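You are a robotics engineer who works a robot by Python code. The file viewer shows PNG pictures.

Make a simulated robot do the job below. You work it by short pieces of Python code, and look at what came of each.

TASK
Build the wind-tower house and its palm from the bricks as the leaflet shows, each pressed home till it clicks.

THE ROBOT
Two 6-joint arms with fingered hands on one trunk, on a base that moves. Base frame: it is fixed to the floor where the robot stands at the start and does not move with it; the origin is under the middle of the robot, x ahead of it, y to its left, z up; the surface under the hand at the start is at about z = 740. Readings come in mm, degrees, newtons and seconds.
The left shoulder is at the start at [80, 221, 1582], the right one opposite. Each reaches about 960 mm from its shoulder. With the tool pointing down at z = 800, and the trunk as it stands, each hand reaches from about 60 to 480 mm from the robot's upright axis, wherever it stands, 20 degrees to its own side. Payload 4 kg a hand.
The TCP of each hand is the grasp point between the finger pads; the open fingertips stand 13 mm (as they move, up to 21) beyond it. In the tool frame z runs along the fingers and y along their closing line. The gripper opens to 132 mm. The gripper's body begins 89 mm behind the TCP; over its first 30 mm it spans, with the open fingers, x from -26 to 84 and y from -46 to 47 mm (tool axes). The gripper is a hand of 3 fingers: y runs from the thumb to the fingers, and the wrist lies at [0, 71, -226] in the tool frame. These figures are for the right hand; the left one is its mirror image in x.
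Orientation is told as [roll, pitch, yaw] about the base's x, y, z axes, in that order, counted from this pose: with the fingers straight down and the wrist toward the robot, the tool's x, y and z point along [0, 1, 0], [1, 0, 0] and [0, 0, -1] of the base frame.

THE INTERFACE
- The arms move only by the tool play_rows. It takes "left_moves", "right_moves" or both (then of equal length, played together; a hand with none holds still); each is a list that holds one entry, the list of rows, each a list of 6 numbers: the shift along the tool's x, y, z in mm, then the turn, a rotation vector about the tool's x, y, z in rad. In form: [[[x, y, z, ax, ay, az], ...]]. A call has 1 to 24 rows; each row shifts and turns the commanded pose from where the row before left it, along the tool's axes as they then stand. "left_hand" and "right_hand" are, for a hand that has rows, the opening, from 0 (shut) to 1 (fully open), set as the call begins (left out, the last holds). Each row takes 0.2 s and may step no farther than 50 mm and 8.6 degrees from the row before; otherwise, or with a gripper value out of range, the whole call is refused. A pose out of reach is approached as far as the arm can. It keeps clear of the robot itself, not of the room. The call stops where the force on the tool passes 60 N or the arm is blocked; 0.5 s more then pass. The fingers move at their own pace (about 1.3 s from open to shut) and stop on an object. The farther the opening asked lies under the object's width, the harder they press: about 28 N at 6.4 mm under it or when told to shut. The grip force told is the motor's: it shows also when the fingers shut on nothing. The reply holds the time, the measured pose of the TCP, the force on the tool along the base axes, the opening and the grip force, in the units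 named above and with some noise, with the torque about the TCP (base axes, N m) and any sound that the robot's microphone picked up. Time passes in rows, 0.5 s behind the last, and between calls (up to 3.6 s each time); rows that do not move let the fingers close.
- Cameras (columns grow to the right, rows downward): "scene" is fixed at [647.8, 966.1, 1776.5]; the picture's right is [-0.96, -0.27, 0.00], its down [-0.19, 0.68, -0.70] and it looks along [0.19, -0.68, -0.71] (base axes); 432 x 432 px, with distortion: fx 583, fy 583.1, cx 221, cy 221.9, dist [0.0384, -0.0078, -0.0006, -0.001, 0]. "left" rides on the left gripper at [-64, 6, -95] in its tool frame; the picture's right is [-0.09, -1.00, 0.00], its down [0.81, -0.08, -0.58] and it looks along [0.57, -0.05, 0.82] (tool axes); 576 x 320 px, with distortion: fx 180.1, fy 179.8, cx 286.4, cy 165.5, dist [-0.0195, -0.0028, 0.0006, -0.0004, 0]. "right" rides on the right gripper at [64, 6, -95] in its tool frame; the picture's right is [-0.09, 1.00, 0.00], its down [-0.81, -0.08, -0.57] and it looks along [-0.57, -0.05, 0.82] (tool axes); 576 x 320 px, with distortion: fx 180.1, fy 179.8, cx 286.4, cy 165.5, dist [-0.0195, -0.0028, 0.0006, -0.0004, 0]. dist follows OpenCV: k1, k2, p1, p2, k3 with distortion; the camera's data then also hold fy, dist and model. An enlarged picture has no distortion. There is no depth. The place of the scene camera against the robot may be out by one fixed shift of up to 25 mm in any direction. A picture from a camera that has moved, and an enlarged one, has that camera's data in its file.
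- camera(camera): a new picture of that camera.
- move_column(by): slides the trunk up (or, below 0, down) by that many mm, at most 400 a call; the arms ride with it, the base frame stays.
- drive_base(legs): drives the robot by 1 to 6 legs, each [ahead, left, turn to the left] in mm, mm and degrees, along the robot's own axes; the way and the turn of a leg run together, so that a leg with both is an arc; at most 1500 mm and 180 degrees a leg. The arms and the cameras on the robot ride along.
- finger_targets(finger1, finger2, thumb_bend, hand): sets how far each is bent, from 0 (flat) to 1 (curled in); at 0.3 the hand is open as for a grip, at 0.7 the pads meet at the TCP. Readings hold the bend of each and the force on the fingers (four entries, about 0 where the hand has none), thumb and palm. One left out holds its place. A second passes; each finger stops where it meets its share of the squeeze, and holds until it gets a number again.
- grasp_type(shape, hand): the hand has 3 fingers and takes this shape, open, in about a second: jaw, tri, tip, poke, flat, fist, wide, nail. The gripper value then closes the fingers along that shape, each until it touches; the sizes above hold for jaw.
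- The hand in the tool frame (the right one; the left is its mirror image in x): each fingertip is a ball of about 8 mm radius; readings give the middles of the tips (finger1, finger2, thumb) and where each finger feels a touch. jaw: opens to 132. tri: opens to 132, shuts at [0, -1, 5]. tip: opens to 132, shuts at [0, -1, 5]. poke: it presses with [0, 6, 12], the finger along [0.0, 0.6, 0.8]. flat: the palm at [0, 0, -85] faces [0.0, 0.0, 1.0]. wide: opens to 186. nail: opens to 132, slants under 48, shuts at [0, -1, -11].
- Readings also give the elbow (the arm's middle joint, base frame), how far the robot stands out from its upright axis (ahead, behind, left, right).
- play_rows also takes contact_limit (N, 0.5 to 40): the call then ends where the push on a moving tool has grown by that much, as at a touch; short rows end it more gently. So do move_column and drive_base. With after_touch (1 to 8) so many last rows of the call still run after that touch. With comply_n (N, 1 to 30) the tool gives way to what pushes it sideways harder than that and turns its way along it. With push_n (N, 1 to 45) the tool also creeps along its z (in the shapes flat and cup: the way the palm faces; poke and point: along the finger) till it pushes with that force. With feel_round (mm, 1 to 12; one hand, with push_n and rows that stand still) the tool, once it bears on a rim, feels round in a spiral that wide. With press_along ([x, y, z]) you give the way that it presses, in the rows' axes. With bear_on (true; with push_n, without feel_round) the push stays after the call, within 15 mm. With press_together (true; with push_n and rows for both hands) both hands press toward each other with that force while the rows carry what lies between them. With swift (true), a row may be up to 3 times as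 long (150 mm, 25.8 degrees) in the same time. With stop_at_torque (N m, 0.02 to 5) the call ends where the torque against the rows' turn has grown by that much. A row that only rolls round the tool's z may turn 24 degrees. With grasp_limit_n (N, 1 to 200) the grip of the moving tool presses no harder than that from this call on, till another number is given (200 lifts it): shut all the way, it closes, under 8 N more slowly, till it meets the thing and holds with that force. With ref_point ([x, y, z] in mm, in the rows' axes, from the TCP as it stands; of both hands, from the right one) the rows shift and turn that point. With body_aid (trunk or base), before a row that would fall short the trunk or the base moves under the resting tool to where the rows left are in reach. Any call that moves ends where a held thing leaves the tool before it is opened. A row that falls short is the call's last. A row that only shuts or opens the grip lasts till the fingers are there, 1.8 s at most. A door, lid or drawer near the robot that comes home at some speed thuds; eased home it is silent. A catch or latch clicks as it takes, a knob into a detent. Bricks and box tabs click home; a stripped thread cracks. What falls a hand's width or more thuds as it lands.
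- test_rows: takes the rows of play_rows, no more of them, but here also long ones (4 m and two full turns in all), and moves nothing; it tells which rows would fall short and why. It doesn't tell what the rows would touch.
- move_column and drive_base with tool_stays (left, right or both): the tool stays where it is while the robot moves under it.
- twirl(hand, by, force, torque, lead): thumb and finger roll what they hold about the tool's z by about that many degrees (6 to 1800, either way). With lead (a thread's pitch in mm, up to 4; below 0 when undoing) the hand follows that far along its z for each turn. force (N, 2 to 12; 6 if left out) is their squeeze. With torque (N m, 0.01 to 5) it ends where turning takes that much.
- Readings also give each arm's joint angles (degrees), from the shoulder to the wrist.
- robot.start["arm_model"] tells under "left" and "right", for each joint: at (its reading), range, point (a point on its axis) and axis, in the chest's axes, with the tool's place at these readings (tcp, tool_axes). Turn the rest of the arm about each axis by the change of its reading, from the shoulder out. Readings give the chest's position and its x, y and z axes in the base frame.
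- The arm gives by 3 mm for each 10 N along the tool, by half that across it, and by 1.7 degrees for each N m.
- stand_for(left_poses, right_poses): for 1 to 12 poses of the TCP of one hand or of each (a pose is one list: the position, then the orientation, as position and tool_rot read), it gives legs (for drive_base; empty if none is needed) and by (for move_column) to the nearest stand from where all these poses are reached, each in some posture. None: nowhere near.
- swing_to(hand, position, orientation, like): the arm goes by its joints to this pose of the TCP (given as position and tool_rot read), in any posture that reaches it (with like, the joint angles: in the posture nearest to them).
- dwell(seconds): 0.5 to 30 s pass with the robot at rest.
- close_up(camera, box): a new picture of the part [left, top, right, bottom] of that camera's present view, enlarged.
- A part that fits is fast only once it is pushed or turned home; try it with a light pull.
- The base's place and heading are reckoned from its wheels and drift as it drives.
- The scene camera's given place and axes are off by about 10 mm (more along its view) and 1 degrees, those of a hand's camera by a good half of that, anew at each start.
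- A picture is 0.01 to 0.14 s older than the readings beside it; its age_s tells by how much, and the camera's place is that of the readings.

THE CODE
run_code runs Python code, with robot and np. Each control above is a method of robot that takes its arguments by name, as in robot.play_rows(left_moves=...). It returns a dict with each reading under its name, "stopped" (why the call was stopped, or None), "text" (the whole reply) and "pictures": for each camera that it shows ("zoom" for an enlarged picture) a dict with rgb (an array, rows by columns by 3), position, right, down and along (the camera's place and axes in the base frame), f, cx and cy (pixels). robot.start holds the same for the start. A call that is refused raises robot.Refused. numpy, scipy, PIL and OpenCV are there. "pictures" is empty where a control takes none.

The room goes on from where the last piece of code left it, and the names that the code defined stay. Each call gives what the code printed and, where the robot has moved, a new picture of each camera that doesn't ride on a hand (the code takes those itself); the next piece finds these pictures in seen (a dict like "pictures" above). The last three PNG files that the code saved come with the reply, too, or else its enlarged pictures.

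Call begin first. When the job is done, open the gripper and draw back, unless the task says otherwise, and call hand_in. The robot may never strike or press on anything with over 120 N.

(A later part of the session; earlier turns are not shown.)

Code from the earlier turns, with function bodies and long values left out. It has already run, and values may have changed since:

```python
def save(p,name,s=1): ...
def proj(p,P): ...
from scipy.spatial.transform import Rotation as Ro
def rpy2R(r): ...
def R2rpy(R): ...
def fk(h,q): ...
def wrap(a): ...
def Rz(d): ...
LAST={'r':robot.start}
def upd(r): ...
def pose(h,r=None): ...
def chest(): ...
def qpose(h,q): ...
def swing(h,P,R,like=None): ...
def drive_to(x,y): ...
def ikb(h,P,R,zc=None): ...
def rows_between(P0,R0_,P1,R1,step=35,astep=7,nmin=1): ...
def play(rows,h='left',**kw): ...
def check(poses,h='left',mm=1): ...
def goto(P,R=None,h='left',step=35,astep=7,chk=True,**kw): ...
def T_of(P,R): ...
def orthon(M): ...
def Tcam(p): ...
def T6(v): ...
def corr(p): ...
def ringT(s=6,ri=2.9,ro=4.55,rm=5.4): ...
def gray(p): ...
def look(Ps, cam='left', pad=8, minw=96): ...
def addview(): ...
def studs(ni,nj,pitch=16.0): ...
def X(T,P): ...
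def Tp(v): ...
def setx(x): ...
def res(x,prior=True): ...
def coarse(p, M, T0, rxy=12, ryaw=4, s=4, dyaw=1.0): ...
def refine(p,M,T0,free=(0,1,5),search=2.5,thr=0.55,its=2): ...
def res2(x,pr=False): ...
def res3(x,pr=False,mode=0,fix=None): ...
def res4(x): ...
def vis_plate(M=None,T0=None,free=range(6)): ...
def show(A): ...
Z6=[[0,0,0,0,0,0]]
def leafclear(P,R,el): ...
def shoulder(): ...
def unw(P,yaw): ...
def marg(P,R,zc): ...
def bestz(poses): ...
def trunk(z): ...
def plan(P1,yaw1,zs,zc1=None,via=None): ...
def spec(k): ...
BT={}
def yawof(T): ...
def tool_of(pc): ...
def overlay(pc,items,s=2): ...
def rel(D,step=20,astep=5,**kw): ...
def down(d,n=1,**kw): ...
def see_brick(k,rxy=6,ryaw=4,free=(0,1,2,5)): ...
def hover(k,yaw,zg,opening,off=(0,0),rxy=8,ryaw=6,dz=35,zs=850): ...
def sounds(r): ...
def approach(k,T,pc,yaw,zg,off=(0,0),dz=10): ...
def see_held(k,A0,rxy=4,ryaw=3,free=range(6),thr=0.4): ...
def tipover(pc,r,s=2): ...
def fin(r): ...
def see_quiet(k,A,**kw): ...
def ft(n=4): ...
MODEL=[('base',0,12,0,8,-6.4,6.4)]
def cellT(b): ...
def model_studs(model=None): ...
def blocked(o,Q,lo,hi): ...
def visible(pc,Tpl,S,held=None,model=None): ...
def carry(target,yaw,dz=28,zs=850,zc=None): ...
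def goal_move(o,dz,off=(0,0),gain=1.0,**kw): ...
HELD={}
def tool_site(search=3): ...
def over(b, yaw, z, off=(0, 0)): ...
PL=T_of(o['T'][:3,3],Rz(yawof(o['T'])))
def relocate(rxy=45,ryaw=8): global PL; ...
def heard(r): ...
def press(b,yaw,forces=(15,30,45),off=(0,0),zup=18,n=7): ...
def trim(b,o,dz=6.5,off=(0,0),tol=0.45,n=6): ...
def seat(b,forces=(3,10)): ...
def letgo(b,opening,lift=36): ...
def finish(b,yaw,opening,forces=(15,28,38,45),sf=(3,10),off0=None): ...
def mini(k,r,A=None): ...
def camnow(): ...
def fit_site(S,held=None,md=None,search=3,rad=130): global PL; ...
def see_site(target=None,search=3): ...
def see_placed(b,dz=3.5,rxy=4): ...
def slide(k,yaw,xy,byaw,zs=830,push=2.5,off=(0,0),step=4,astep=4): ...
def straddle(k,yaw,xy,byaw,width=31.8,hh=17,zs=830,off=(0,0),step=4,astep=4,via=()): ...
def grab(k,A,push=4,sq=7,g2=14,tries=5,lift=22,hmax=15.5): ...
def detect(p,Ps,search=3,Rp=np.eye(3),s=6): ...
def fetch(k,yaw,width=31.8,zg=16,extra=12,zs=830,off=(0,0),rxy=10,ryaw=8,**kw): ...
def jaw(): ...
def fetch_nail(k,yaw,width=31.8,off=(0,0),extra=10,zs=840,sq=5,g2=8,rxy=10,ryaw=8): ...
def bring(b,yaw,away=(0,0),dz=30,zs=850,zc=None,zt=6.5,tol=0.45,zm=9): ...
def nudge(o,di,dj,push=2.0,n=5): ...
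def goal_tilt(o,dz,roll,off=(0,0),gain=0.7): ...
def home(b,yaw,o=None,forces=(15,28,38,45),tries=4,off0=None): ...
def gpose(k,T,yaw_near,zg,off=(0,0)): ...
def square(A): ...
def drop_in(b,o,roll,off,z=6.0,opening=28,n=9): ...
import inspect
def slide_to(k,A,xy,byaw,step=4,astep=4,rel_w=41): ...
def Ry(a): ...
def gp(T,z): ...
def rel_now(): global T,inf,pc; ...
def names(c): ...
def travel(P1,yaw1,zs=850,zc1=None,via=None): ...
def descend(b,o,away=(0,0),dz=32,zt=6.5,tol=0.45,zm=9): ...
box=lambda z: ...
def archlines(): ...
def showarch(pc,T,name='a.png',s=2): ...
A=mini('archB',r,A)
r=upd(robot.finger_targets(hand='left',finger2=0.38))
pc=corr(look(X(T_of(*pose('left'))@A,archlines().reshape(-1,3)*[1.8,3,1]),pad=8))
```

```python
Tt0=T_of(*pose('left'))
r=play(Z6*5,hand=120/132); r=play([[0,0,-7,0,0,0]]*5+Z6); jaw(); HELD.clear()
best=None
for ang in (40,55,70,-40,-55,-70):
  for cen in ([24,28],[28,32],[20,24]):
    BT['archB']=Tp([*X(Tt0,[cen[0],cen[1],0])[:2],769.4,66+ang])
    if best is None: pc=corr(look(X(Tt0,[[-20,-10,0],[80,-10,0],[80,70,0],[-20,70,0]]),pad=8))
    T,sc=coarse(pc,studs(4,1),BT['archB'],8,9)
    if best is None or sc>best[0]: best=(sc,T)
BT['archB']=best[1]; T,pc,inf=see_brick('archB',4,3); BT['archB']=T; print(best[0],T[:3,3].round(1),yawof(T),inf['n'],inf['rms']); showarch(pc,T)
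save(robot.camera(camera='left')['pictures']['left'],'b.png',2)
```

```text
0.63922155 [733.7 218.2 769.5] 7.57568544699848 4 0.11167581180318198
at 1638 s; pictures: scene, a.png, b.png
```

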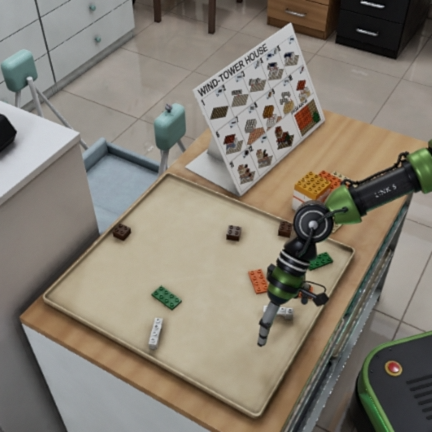

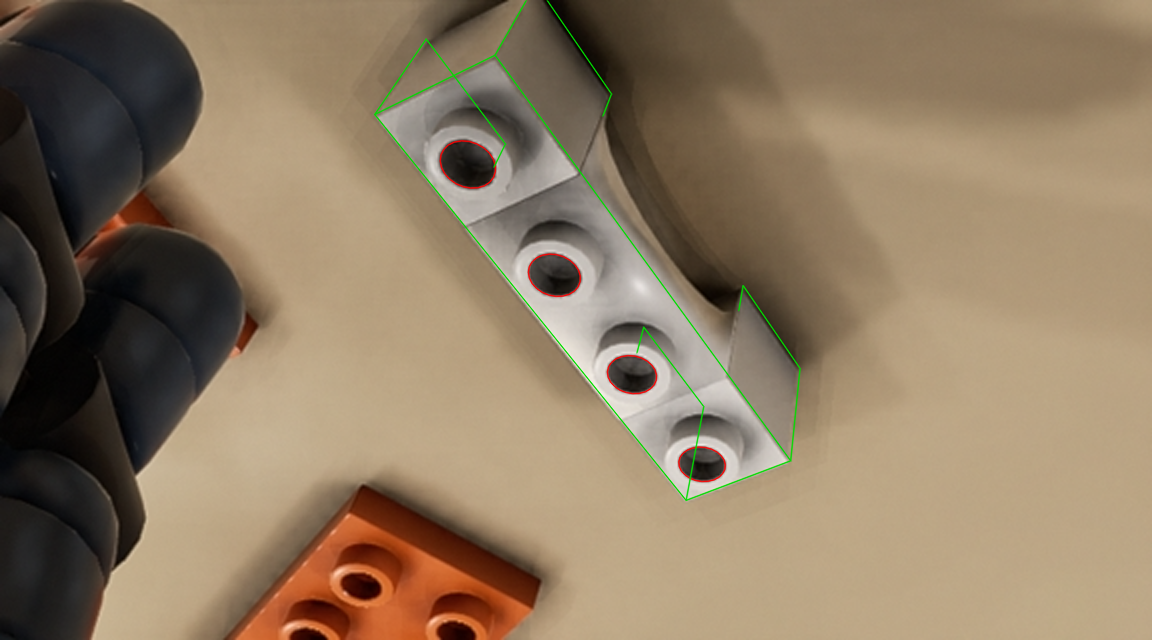

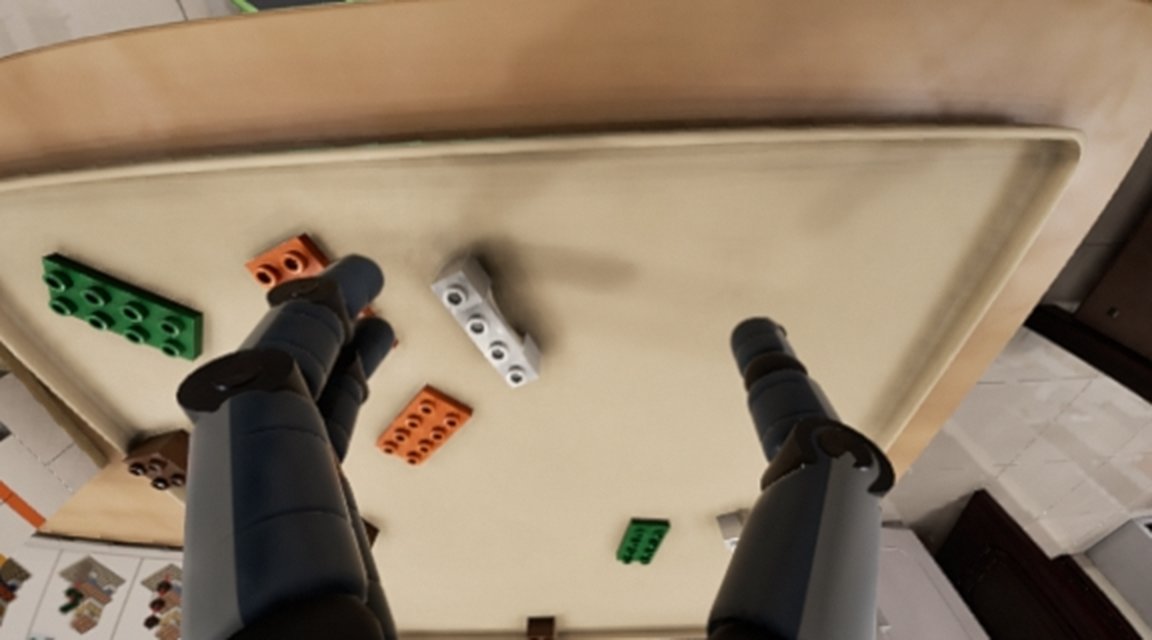

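```python
r=play([[0,0,-8,0,0,0]]*2)
for sh in ('tip','tri'):
    r=upd(robot.grasp_type(shape=sh,hand='left')); print(sh); fin(r)
    for w in (64,16):
        r=play(Z6*7,hand=w/132); fin(r)
        if w==64: save(robot.camera(camera='left')['pictures']['left'],'a.png' if sh=='tip' else 'b.png',1)
jaw()
```

```text
tip
w 131.6 gf 0.0 z 812.6 F [-0.1, 0.2, -0.3] tips [[-12.2, 74.2, 5.2], [11.6, 74.0, 5.5], [-0.4, -74.3, 4.6]] ff [0.0, 0.0, 0.0, 0.1, 0.0, 0.1]  
w 64.0 gf 0.0 z 812.6 F [-0.03, 0.01, 0.0] tips [[-11.3, 39.7, 5.7], [12.7, 40.1, 5.1], [-0.2, -40.9, 3.7]] ff [0.0, 0.0, 0.0, 0.0, 0.1, 0.0]  
w 16.0 gf 0.0 z 812.6 F [0.06, 0.07, 0.04] tips [[-11.7, 16.2, 5.0], [11.7, 15.7, 4.9], [-0.1, -16.8, 3.5]] ff [0.0, 0.0, 0.1, 0.0, 0.0, 0.0]  
tri
w 130.9 gf 0.0 z 812.6 F [-0.7, 0.4, -0.3] tips [[-12.0, 72.3, 5.4], [11.7, 71.6, 5.6], [-0.1, -73.9, 5.3]] ff [0.1, 0.1, 0.0, 0.0, 0.1, 0.1]  
w 63.2 gf 0.0 z 812.6 F [0.16, 0.1, 0.04] tips [[-11.8, 39.0, 5.1], [12.2, 39.6, 4.8], [-0.4, -40.8, 4.7]] ff [0.1, 0.1, 0.0, 0.1, 0.0, 0.0]  
w 15.8 gf 0.1 z 812.6 F [0.03, -0.16, 0.03] tips [[-11.1, 16.0, 6.5], [11.2, 15.6, 5.4], [0.7, -17.2, 3.8]] ff [0.0, 0.1, 0.1, 0.0, 0.0, 0.0]
at 1654 s; pictures: scene, a.png, b.png
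```

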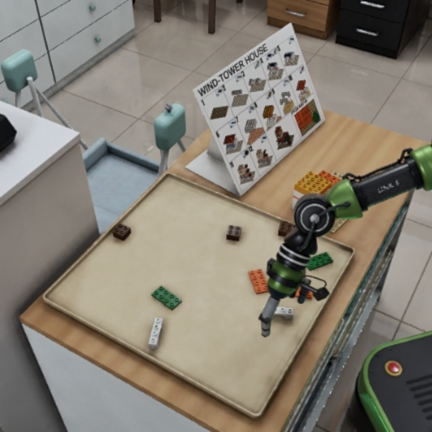

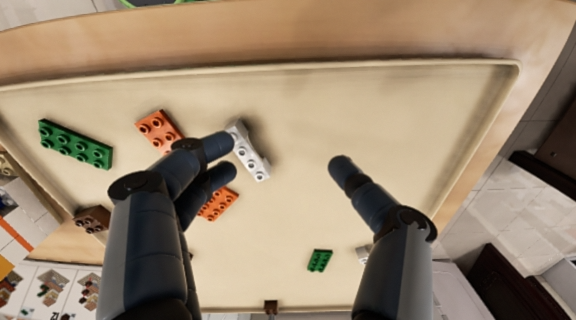

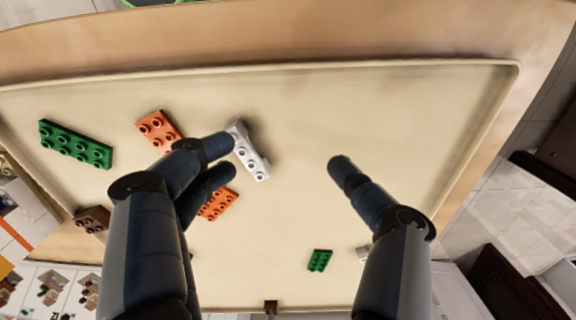

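```python
k='archB'
T,pc,inf=hover(k,-82,19.3,27/132,zs=812,dz=32); BT[k]=T
A=approach(k,T,pc,-82,19.3)
r=play(Z6*2); A=mini(k,r,A)
r=play(Z6*7,hand=0,grasp_limit_n=5); A=mini(k,r,A)
pc=corr(look(X(T_of(*pose('left'))@A,archlines().reshape(-1,3)),pad=8)); showarch(pc,tool_of(pc)@A)
```

```text
trunk 1585.0 margin 36
brick [-0.   0.1  1.5] 7.7 n 4 rms 0.15 sc 0.61
to go [-0.6 -0.1  9.9] [-0.4  0.   0.1] n 4 rms 0.07
brick in tool [-0.5 -0.7 -4.1] F [0.0, 1.0, 0.1]
h [14.  14.6 15.2] xy [-0.8 -0.9] tilt [0.5 0. ] up 0.7 n4/0.13 w 27.3 sp 43.2 gf 0.0 F [-0.32, 0.3, -0.33] ff [0.0, 0.0, 0.0]  
h [12.8 12.9 15.3] xy [-0.6  0.2] tilt [0.2 0. ] up 0.8 n4/0.04 w 11.6 sp 28.7 gf 5.2 F [-0.2, -0.04, 0.06] ff [2.5, 2.6, 5.2]
at 1663 s; pictures: scene, a.png
```

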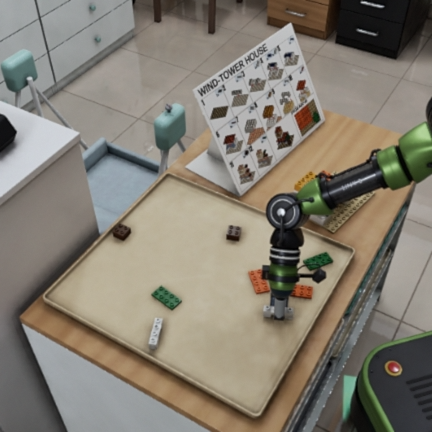

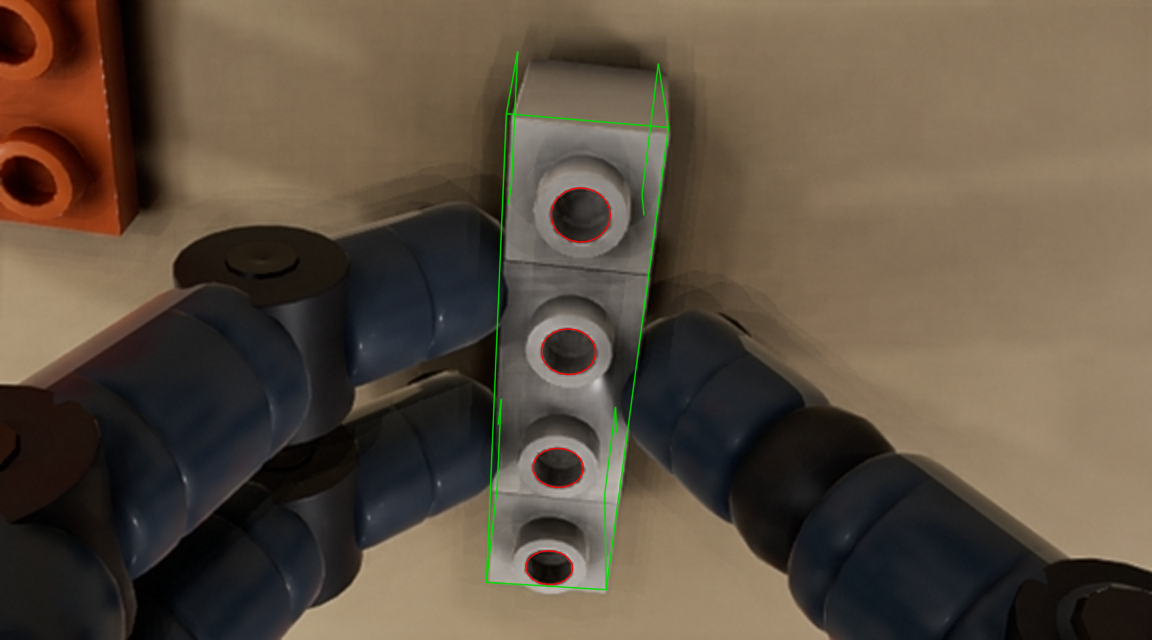

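```python
from scipy.optimize import least_squares
from scipy.ndimage import map_coordinates, gaussian_filter
def archfit(pc,T0,roll0=None,verbose=False):
    M=studs(4,1); T,inf=refine(pc,M,T0,(0,1,2,4,5),1.5,0.35,2)
    g=gaussian_filter(np.asarray(pc['rgb']).astype(float),(0.7,0.7,0))
    cam=X(np.linalg.inv(T),np.array(pc['position'])); s=np.sign(cam[0]); a,b=31.9,7.9
    segs=[([s*a,t*b,-6.5],[s*a,t*b,-22.5]) for t in (-1,1)]+[([s*a,-6,-23.8],[s*a,6,-23.8])]+[([s*31,t*b,-4.6],[s*22,t*b,-4.6]) for t in (-1,1)]+[([-s*31,t*b,-4.6],[-s*24,t*b,-4.6]) for t in (-1,1)]
    pts=[];dirs=[];sid=[]
    for i,(p,q) in enumerate(segs):
        p=np.array(p,float);q=np.array(q,float)
        for u in np.linspace(0,1,8): pts.append(p+(q-p)*u); dirs.append((q-p)/np.linalg.norm(q-p)); sid.append(i)
    pts=np.array(pts);dirs=np.array(dirs);sid=np.array(sid)
    def geo(T):
        uv=proj(pc,X(T,pts)); t=proj(pc,X(T,pts+dirs*0.5))-uv; t/=np.linalg.norm(t,axis=1)[:,None]; return uv,np.stack([-t[:,1],t[:,0]],1)
    def grad(uv,n,off):
        p=uv[:,None]+n[:,None]*off[None,:,None]; f=lambda p:np.stack([map_coordinates(g[...,c],[p[...,1],p[...,0]],order=1,mode='nearest') for c in range(3)],-1)
        return np.linalg.norm(f(p+0.6*n[:,None])-f(p-0.6*n[:,None]),axis=-1)
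    best=None
    for ro in np.arange(-12,12.1,0.5):
        Tr=T@T_of([0,0,0],Ro.from_euler('x',ro,degrees=True).as_matrix()); uv,n=geo(Tr); sc=np.sqrt(grad(uv,n,np.array([-0.7,0,0.7])).max(1))[sid!=2].sum()
        if best is None or sc>best[0]: best=(sc,Tr)
    T=best[1]
    for it in range(2):
        T,inf=refine(pc,M,T,(0,1,2,4,5),1.0,0.35,1)
        uv,n=geo(T); off=np.arange(-2.5,2.51,0.25); gr=grad(uv,n,off); j=gr.argmax(1); ok=(j>0)&(j<len(off)-1)&(gr.max(1)>3); tg=uv+n*off[j][:,None]
        def f(w):
            Tw=T@T6(w); return np.r_[2*(proj(pc,X(Tw,inf['M']))-inf['uv']).ravel(),((proj(pc,X(Tw,pts))-tg)*n).sum(1)[ok]*0.7]
        sol=least_squares(f,np.zeros(6),loss='soft_l1',f_scale=0.3); T=T@T6(sol.x)
    e=sol.fun[2*inf['n']:]/0.7
    if verbose: print('edges',[(int(ok[sid==i].sum()),round(float(e[sid[ok]==i].mean()),2) if ok[sid==i].any() else None) for i in range(len(segs))])
    return T,dict(n=inf['n'],rms=float(np.sqrt(np.mean(sol.fun[:2*inf['n']]**2))/2),ne=int(ok.sum()),erms=float(np.sqrt(np.mean(e**2))),idx=inf['idx'])
def seearch(A,name='a.png'):
    pc=corr(look(X(T_of(*pose('left'))@A,archlines().reshape(-1,3)),pad=8)); T,inf=archfit(pc,tool_of(pc)@A,verbose=True); A=np.linalg.inv(tool_of(pc))@T; showarch(pc,T,name)
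    r=LAST['r']; tp=np.array(r['left_fingertips']); hb=X(np.linalg.inv(A),tp)[:,2]+23.8
    print('h',hb.round(1),'xyz',A[:3,3].round(1),'tilt',np.degrees(A[:2,2]).round(1),{k:np.round(v,2) for k,v in inf.items() if k!='idx'},'w',r['left_grip_width'],'ff',[r['left_finger forces'][i] for i in (0,1,4)]); return A
r=play([[0,0,-11,0,0,0]]*2+Z6*2); A=mini(k,r,A); A=seearch(A,'b.png')
r=play(Z6*5,hand=0,grasp_limit_n=11); A=seearch(A)
```

```text
h [12.8 13.  15.4] xy [-0.6  0.3] tilt [0.4 0. ] up 24.7 n4/0.06 w 11.6 sp 28.7 gf 5.0 F [-0.31, -0.11, 0.41] ff [2.5, 2.6, 5.0]  
edges [(7, 0.03), (8, -0.08), (1, 1.9), (8, 0.26), (8, -0.23), (8, -0.4), (8, 0.59)]
h [15.1 14.9 15.7] xyz [ 0.3  0.2 -3.3] tilt [-0.5  3.5] {'n': np.int64(4), 'rms': np.float64(0.15), 'ne': np.int64(48), 'erms': np.float64(0.52)} w 11.6 ff [2.5, 2.6, 5.0]
edges [(7, -0.38), (8, 0.23), (6, 0.73), (8, 0.87), (8, -0.3), (8, -0.44), (8, 0.71)]
h [15.3 15.5 15.2] xyz [ 0.  -0.2 -3.8] tilt [-0.  2.] {'n': np.int64(4), 'rms': np.float64(0.17), 'ne': np.int64(53), 'erms': np.float64(0.68)} w 11.1 ff [5.1, 5.4, 10.6]
at 1665 s; pictures: scene, b.png, a.png
```

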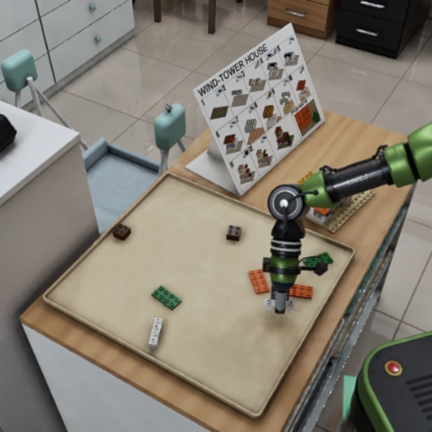

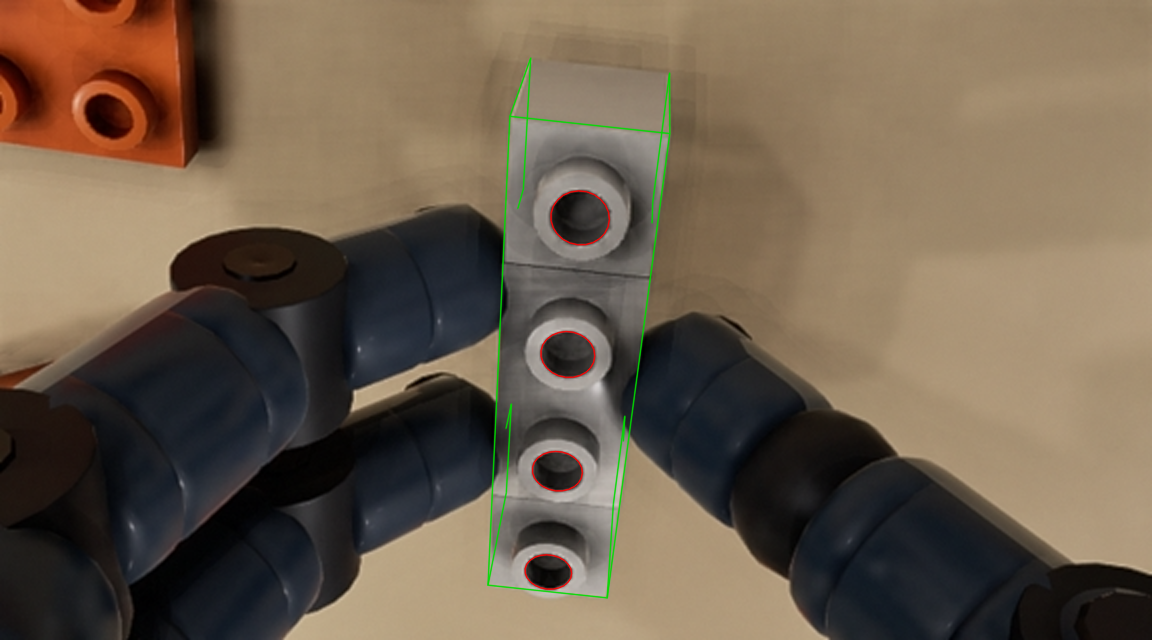

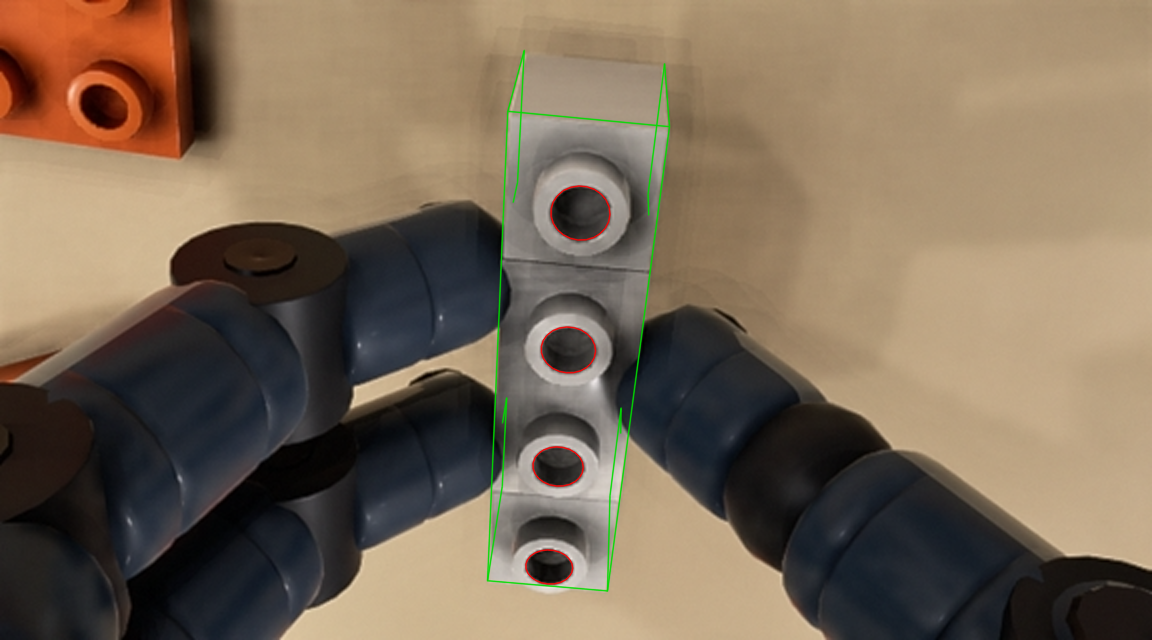

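```python
src=inspect.getsource(see_site)
old="T,sc=coarse(ph,M,Tt@HELD['A'],3,2); T,ih=refine(ph,M,T,range(6) if (len(M)>4 or spec(k)[1]==2) else (0,1,2,4,5),1.5,0.35,2)"
assert old in src
src=src.replace(old,old+"\n        if spec(k)[1]==1:\n            ph=corr(look(X(T_of(*pose('left'))@HELD['A'],archlines().reshape(-1,3)),pad=8)); Tt2=tool_of(ph); T,ih=archfit(ph,Tt2@np.linalg.inv(Tt)@T); Tt=Tt2; showarch(ph,T,'b.png')")
src=src.replace("out['e']=e; out['ro']=ro","out['e']=e; out['ro']=ro\n        if spec(k)[1]==1: out['eb']=X(B,[0,0,-23.8])-X(Tg,[0,0,-23.8]); print('foot',out['eb'].round(2),end=' ')")
SRC_see_site=src; exec(src)
HELD.clear(); HELD.update(k='archB',A=A)
TGT=('archB',0,4,7,8,83.2,19.2)
Tt=PL@cellT(TGT)@T_of([0,0,26],Rz(0))@np.linalg.inv(HELD['A'])
if abs(wrap(R2rpy(Tt[:3,:3])[2]-153))>20: Tt=PL@cellT(TGT)@T_of([0,0,26],Rz(180))@np.linalg.inv(HELD['A'])
print(Tt[:3,3].round(1),R2rpy(Tt[:3,:3]).round(1))
r=travel(Tt[:3,3],154,880,1585); print(r['left_joint angles'])
o=see_site(TGT)
```

```text
[ 739.8 -137.5  875.6] [ -0.   -2.  152.4]
[20.7, -10.5, 0.0, 89.2, -11.7, -39.5, -161.7]
foot [ 2.02 -0.18 25.48] off [ 1.8  -0.94 25.46] rot [ 1.8 -0.6  1.3] site 14/14 0.23 held 4 0.16 F [ 0.5  0.4 -0.7] ff 10.7
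at 1671 s; pictures: scene, b.png, a.png
```

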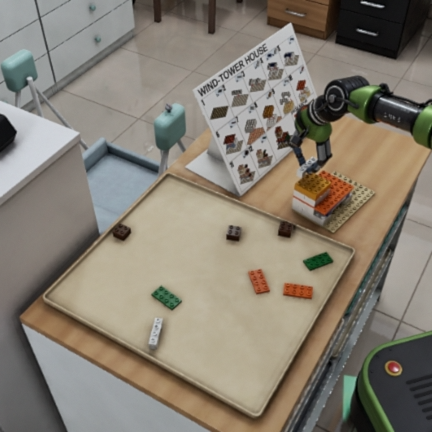

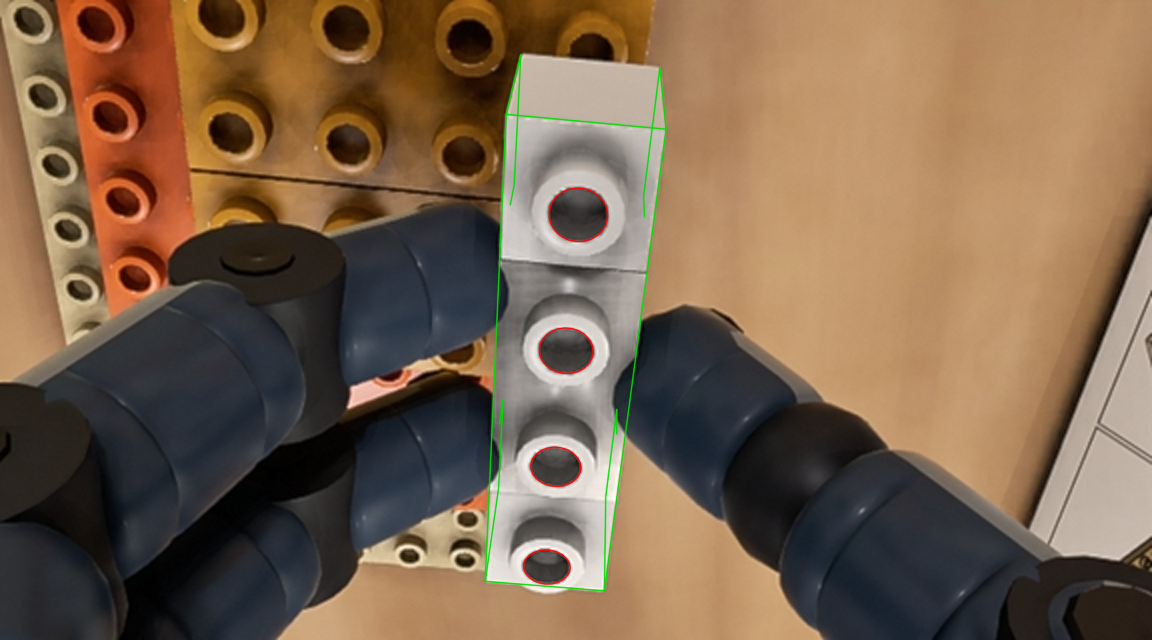

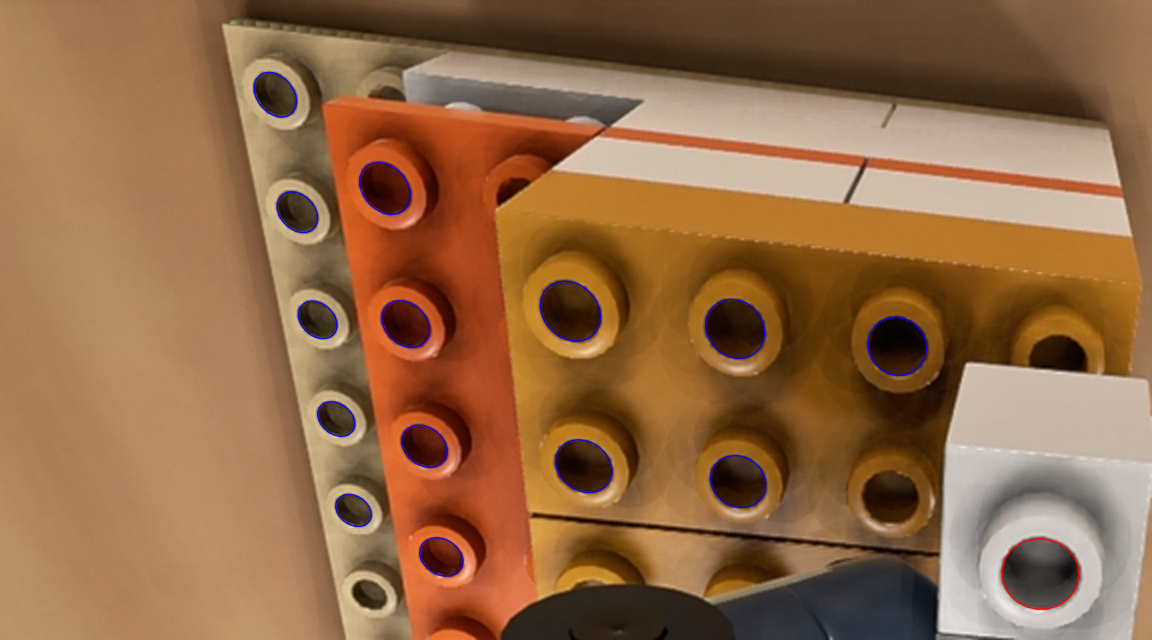

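```python
r=play(Z6*4,hand=0,grasp_limit_n=16); o=see_site(TGT)
o=descend(TGT,o,dz=24,tol=0.4); print(LAST['r']['left_joint angles'])
```

```text
foot [ 2.14 -0.2  25.54] off [ 1.69 -1.28 25.52] rot [ 2.6 -1.1  1.6] site 14/14 0.22 held 4 0.18 F [-0.2  0.1 -0.2] ff 15.4 
foot [ 0.45 -0.7  18.01] off [ 0.4  -0.64 18.01] rot [-0.2 -0.1  0.2] site 6/6 0.14 held 4 0.19 F [-0.3  0.8 -0.7] ff 15.3 
Traceback (most recent call last):
  File "code164", line 2, in <module>
    o=descend(TGT,o,dz=24,tol=0.4); print(LAST['r']['left_joint angles'])
  File "code147", line 6, in descend
    o=see_site(b)
AssertionError: ('site fit', 7, 7, 0.6121373471942946)
at 1674 s; pictures: scene, b.png, a.png
```

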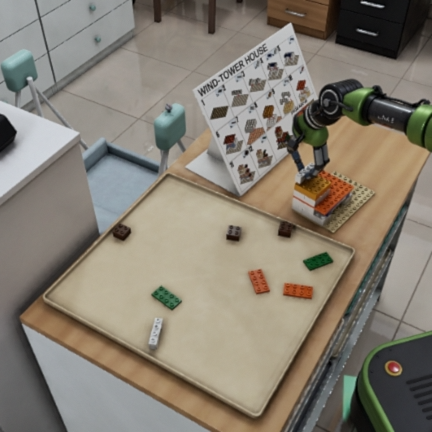

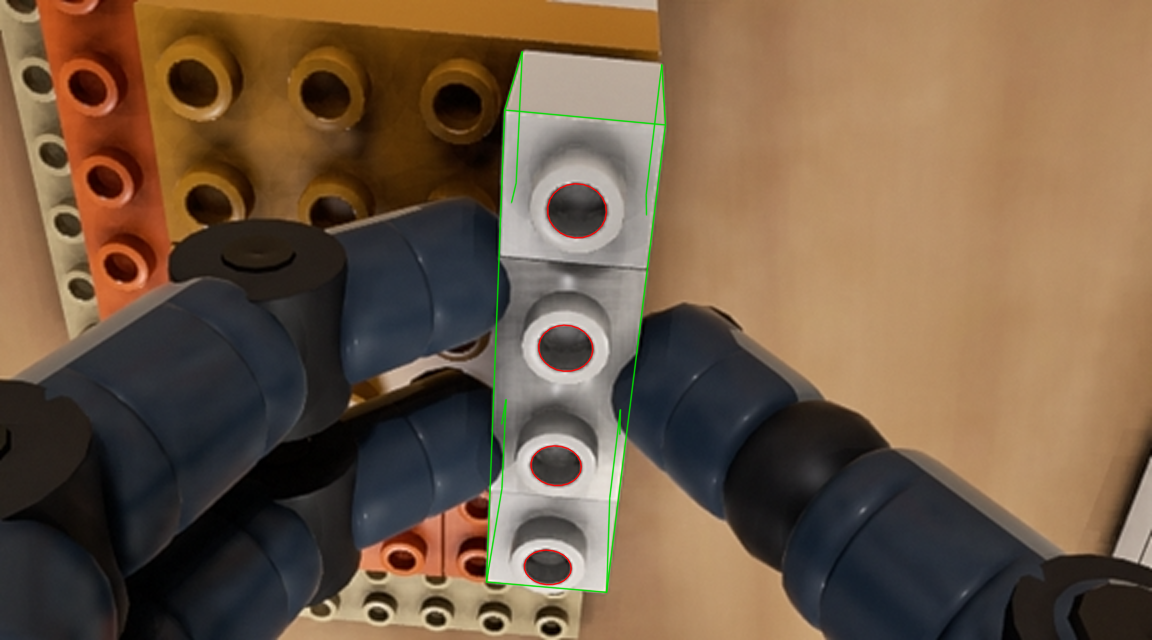

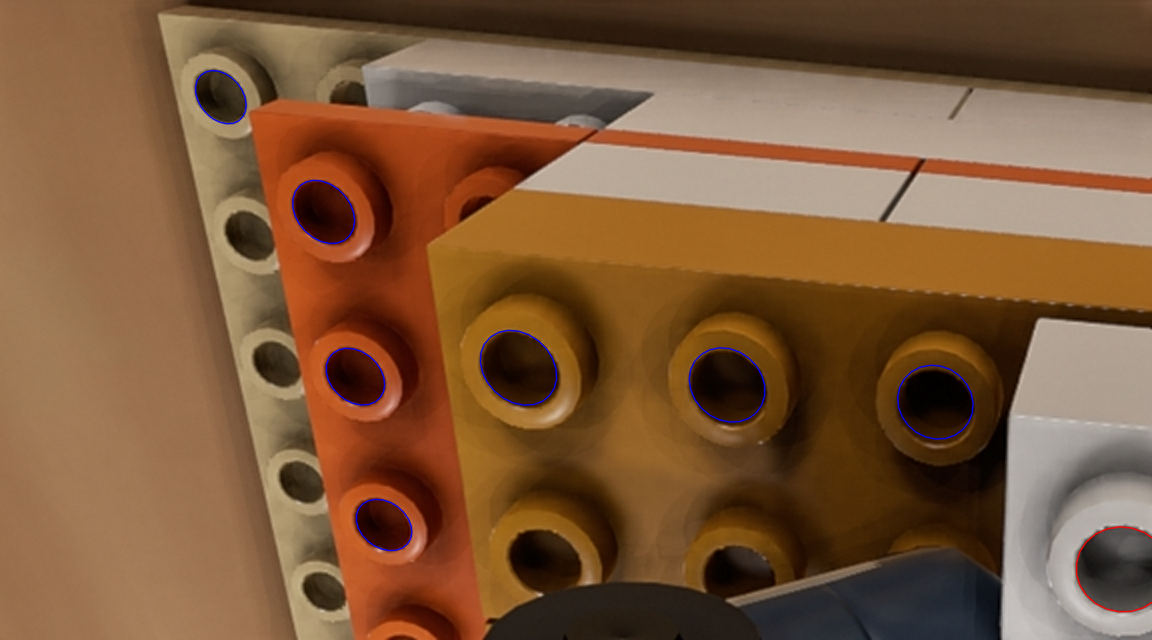

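```python
fit_site.__defaults__=(None,None,3,230)
o=see_site(TGT)
o=trim(TGT,o,dz=6.5,tol=0.4,n=8); print(LAST['r']['left_joint angles'])
```

```text
foot [-1.   -0.26  9.25] off [-0.94 -0.16  9.24] rot [-0.2  0.1 -0.2] site 11/11 0.30 held 4 0.16 F [0.8 0.3 0.2] ff 15.4 
foot [-0.44  0.6   6.97] off [-0.34  0.64  6.97] rot [-0.1  0.2 -0.2] site 10/10 0.32 held 4 0.16 F [0.  0.  0.1] ff 15.3 
foot [-0.31  0.73  6.07] off [-0.39  0.67  6.07] rot [ 0.1 -0.2  0.3] site 10/10 0.39 held 4 0.18 F [ 0.4 -0.   0.4] ff 15.4 
foot [ 0.28 -0.1   6.62] off [ 0.2  -0.16  6.62] rot [ 0.1 -0.2 -0.2] site 10/10 0.42 held 4 0.16 F [-0.3  0.1 -0.1] ff 15.4 
[21.0, -8.2, 0.0, 84.2, -10.2, -39.0, -164.7]
at 1677 s; pictures: scene, b.png, a.png
```

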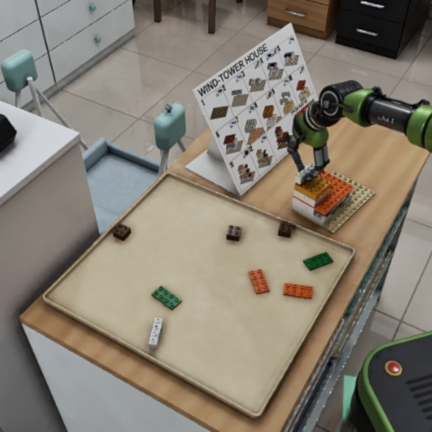

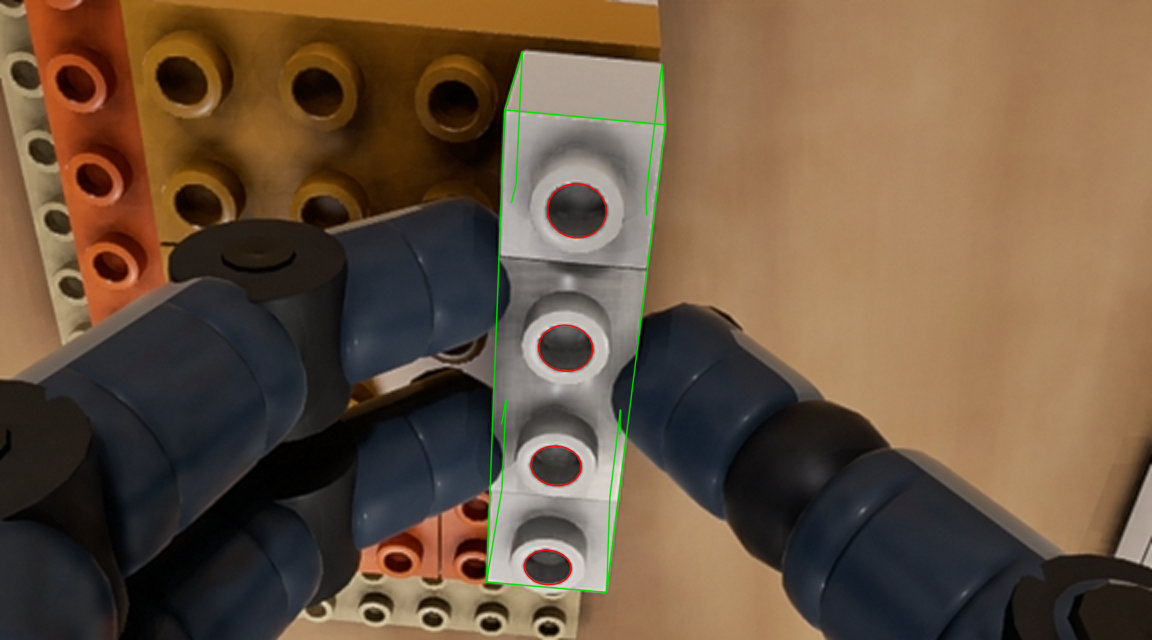

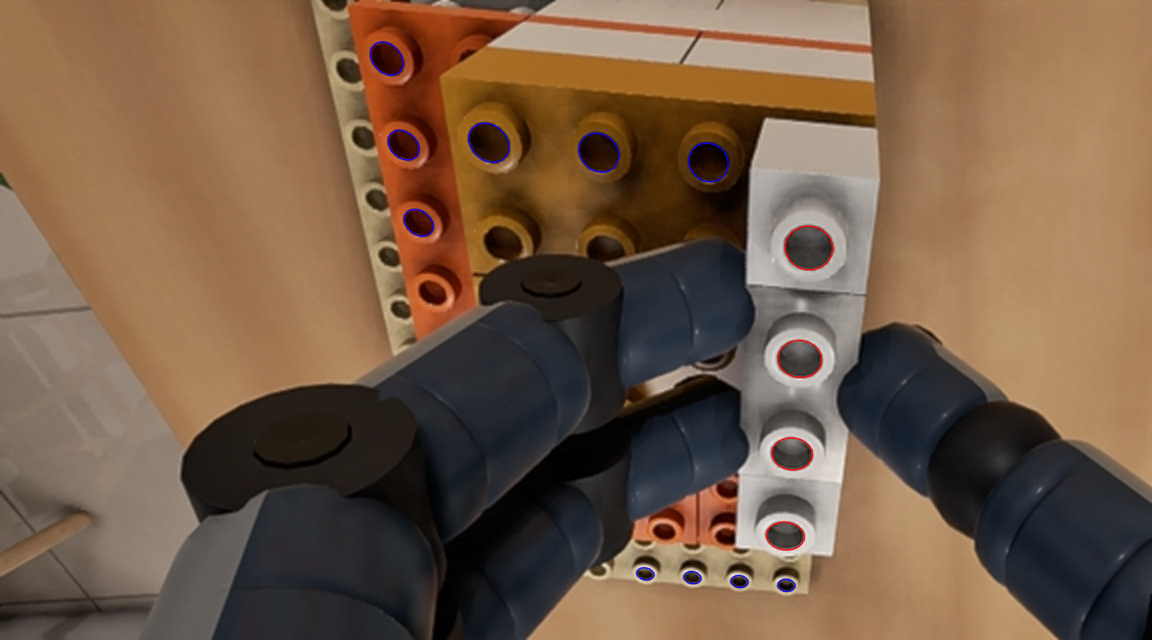

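```python
src=inspect.getsource(fit_site).replace("range(6) if inf['n']>=14 else","range(6) if (inf['n']>=14 or (inf['n']>=8 and np.ptp(V[inf['idx'],2])>30)) else").replace('rad=130','rad=230'); SRC_fit_site=src; exec(src)
o=see_site(TGT)
if np.abs(o['e'][:2]).max()>0.35: o=trim(TGT,o,dz=6.5,tol=0.35,n=8)
r=play(Z6*6,push_n=3); o=see_site(TGT)
```

```text
foot [0.29 0.05 7.53] off [ 0.33 -0.06  7.53] rot [ 0.3  0.1 -0.3] site 10/10 0.17 held 4 0.16 F [-0.3  0.1 -0.1] ff 15.4 
foot [0.88 0.23 3.2 ] off [0.83 0.06 3.2 ] rot [ 0.4 -0.1 -0.1] site 10/10 0.17 held 4 0.19 F [ 0.2 -0.1  0.6] ff 16.4
at 1678 s; pictures: scene, b.png, a.png
```

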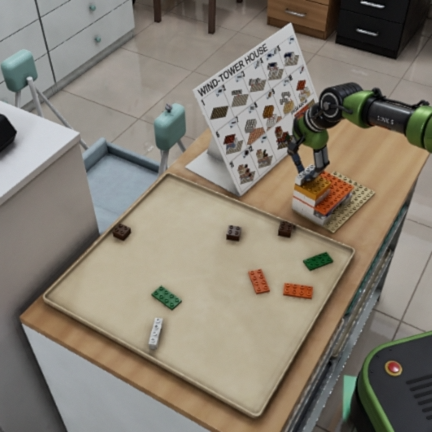

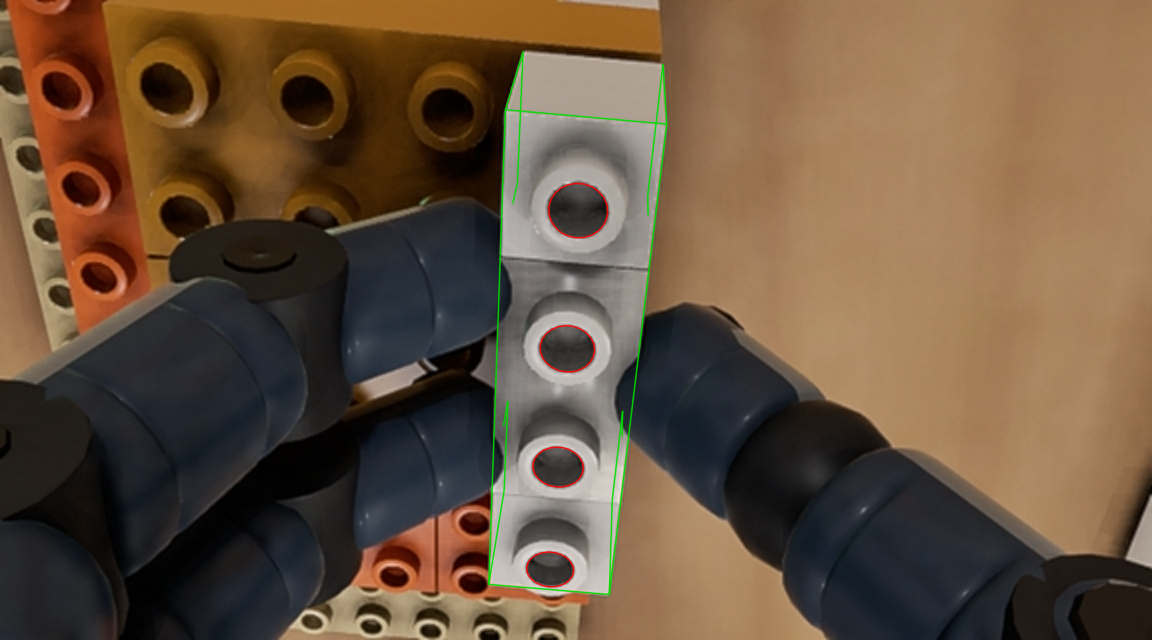

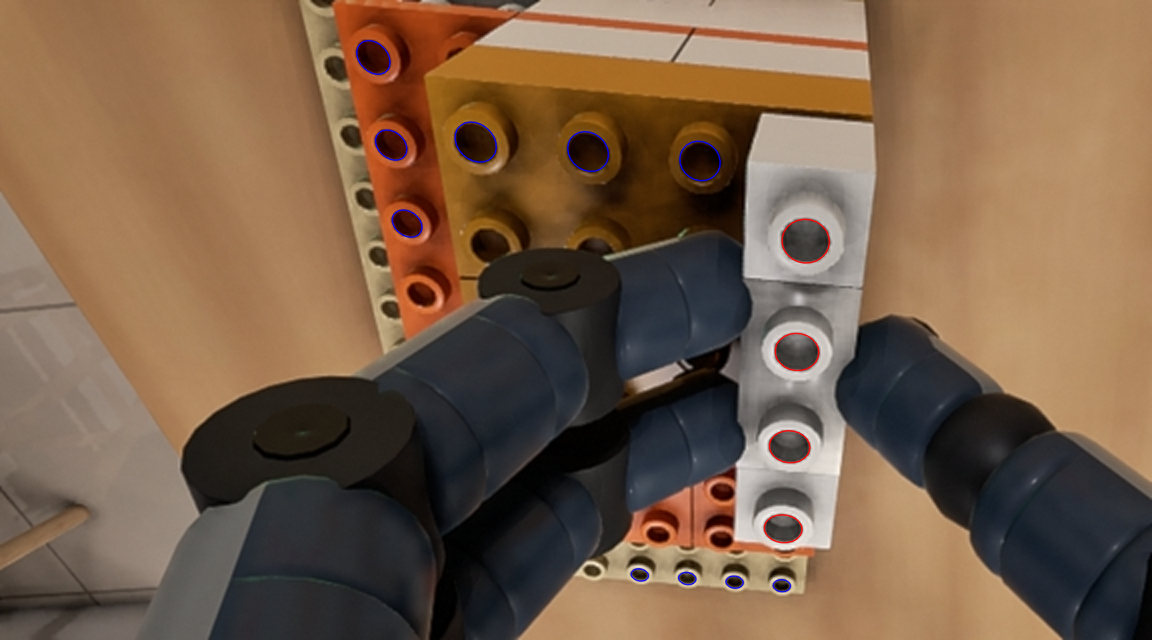

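```python
for f in (7,11,15):
    r=play(Z6*6,push_n=f); snd=heard(r); o=see_site(TGT)
    tp=np.array(r['left_fingertips']); print('   push',f,'h',(X(np.linalg.inv(HELD['A']),tp)[:,2]+23.8).round(1),snd)
    if snd or o['e'][2]<0.8 or o['e'][2]>4.2 or abs(o['ro'][0])>3: break
```

```text
foot [0.21 0.11 1.08] off [0.6  0.55 1.08] rot [-1.1  0.9 -0.2] site 11/11 0.19 held 4 0.15 F [-0.8  0.7  4.3] ff 16.0 
   push 7 h [14.2 14.4 14.6] []
foot [ 0.89  0.23 -0.19] off [ 0.67  0.28 -0.19] rot [-0.1 -0.5 -0.2] site 11/11 0.18 held 4 0.18 F [-1.   1.6  8.8] ff 17.0 ['heard: click']
   push 11 h [14.6 14.2 14.3] ['heard: click']
at 1681 s; pictures: scene, b.png, a.png
```

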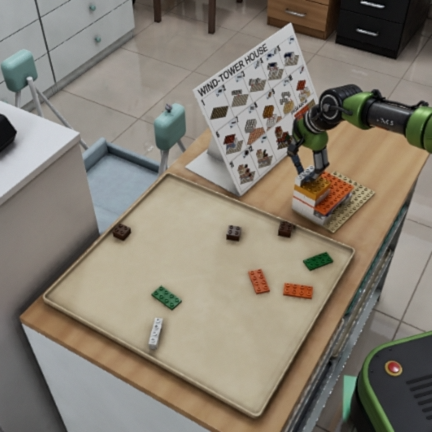

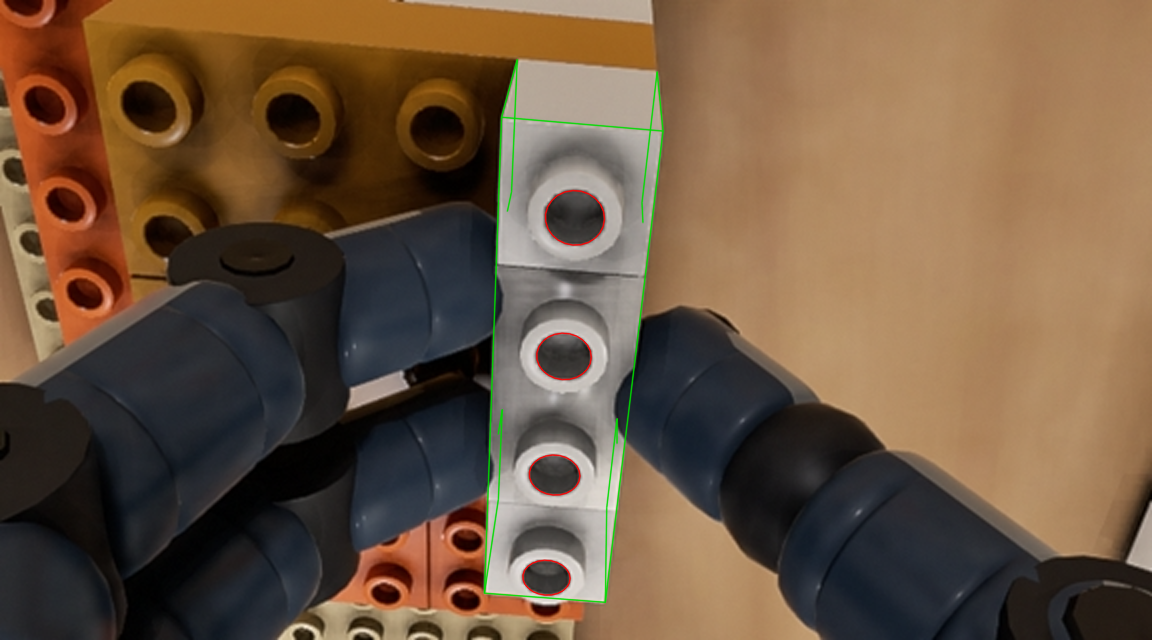

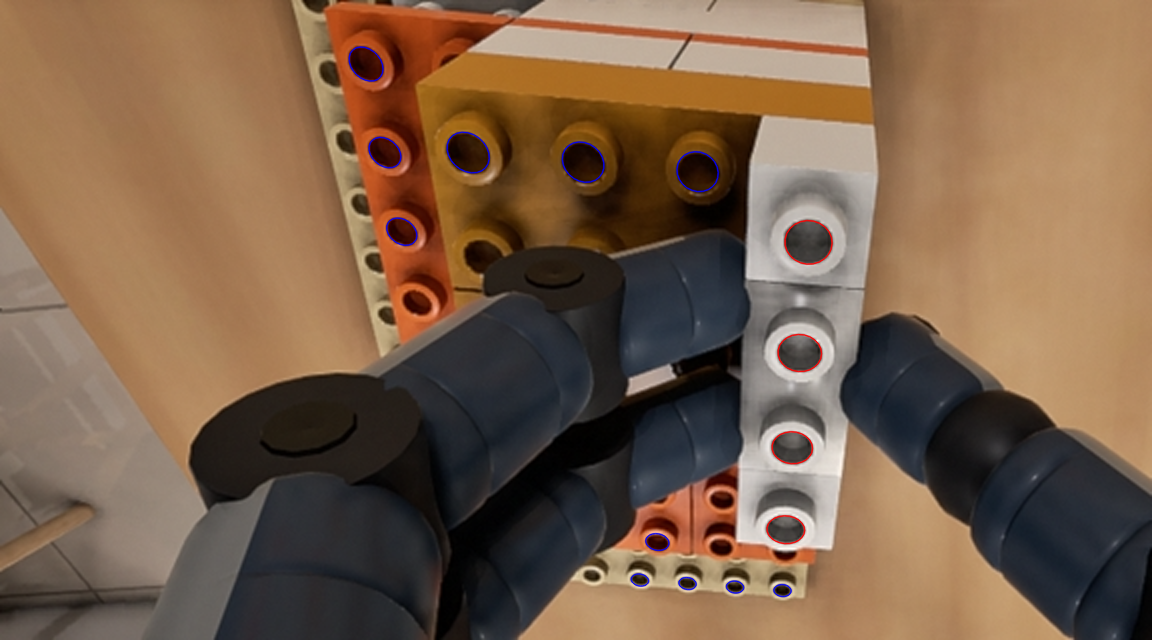

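```python
o=letgo(TGT,30); MODEL.append(TGT)
for yw in (6,-174):
    P=np.array([968,335,765.]); print(yw,np.round(bestz([(P,rpy2R([0,0,yw])),(P+[0,0,55],rpy2R([0,0,yw]))]),0))
r=play([[0,0,-8,0,0,0]]*2)
k='archA'; BT[k]=Tp([968,333,769.4,-84])
T,pc,inf=hover(k,-174,19.6,27/132,zs=895,dz=32,rxy=12); showarch(pc,T)
save(robot.camera(camera='left')['pictures']['left'],'b.png',1)
```

```text
open F [0.3, -0.4, -0.3] 
archB lies off [-0.37  0.21  0.89] rot [ 0.    0.56 -0.06] site 17/17 0.11 brick 4 0.06
6 [1285.  -15.]
-174 [1450.   20.]
trunk 1450.0 margin 20
via (900, 200) 895
brick [ 2.4  0.9 -0.4] -83.5 n 4 rms 0.05 sc 0.72
at 1715 s; pictures: scene, a.png, b.png
```

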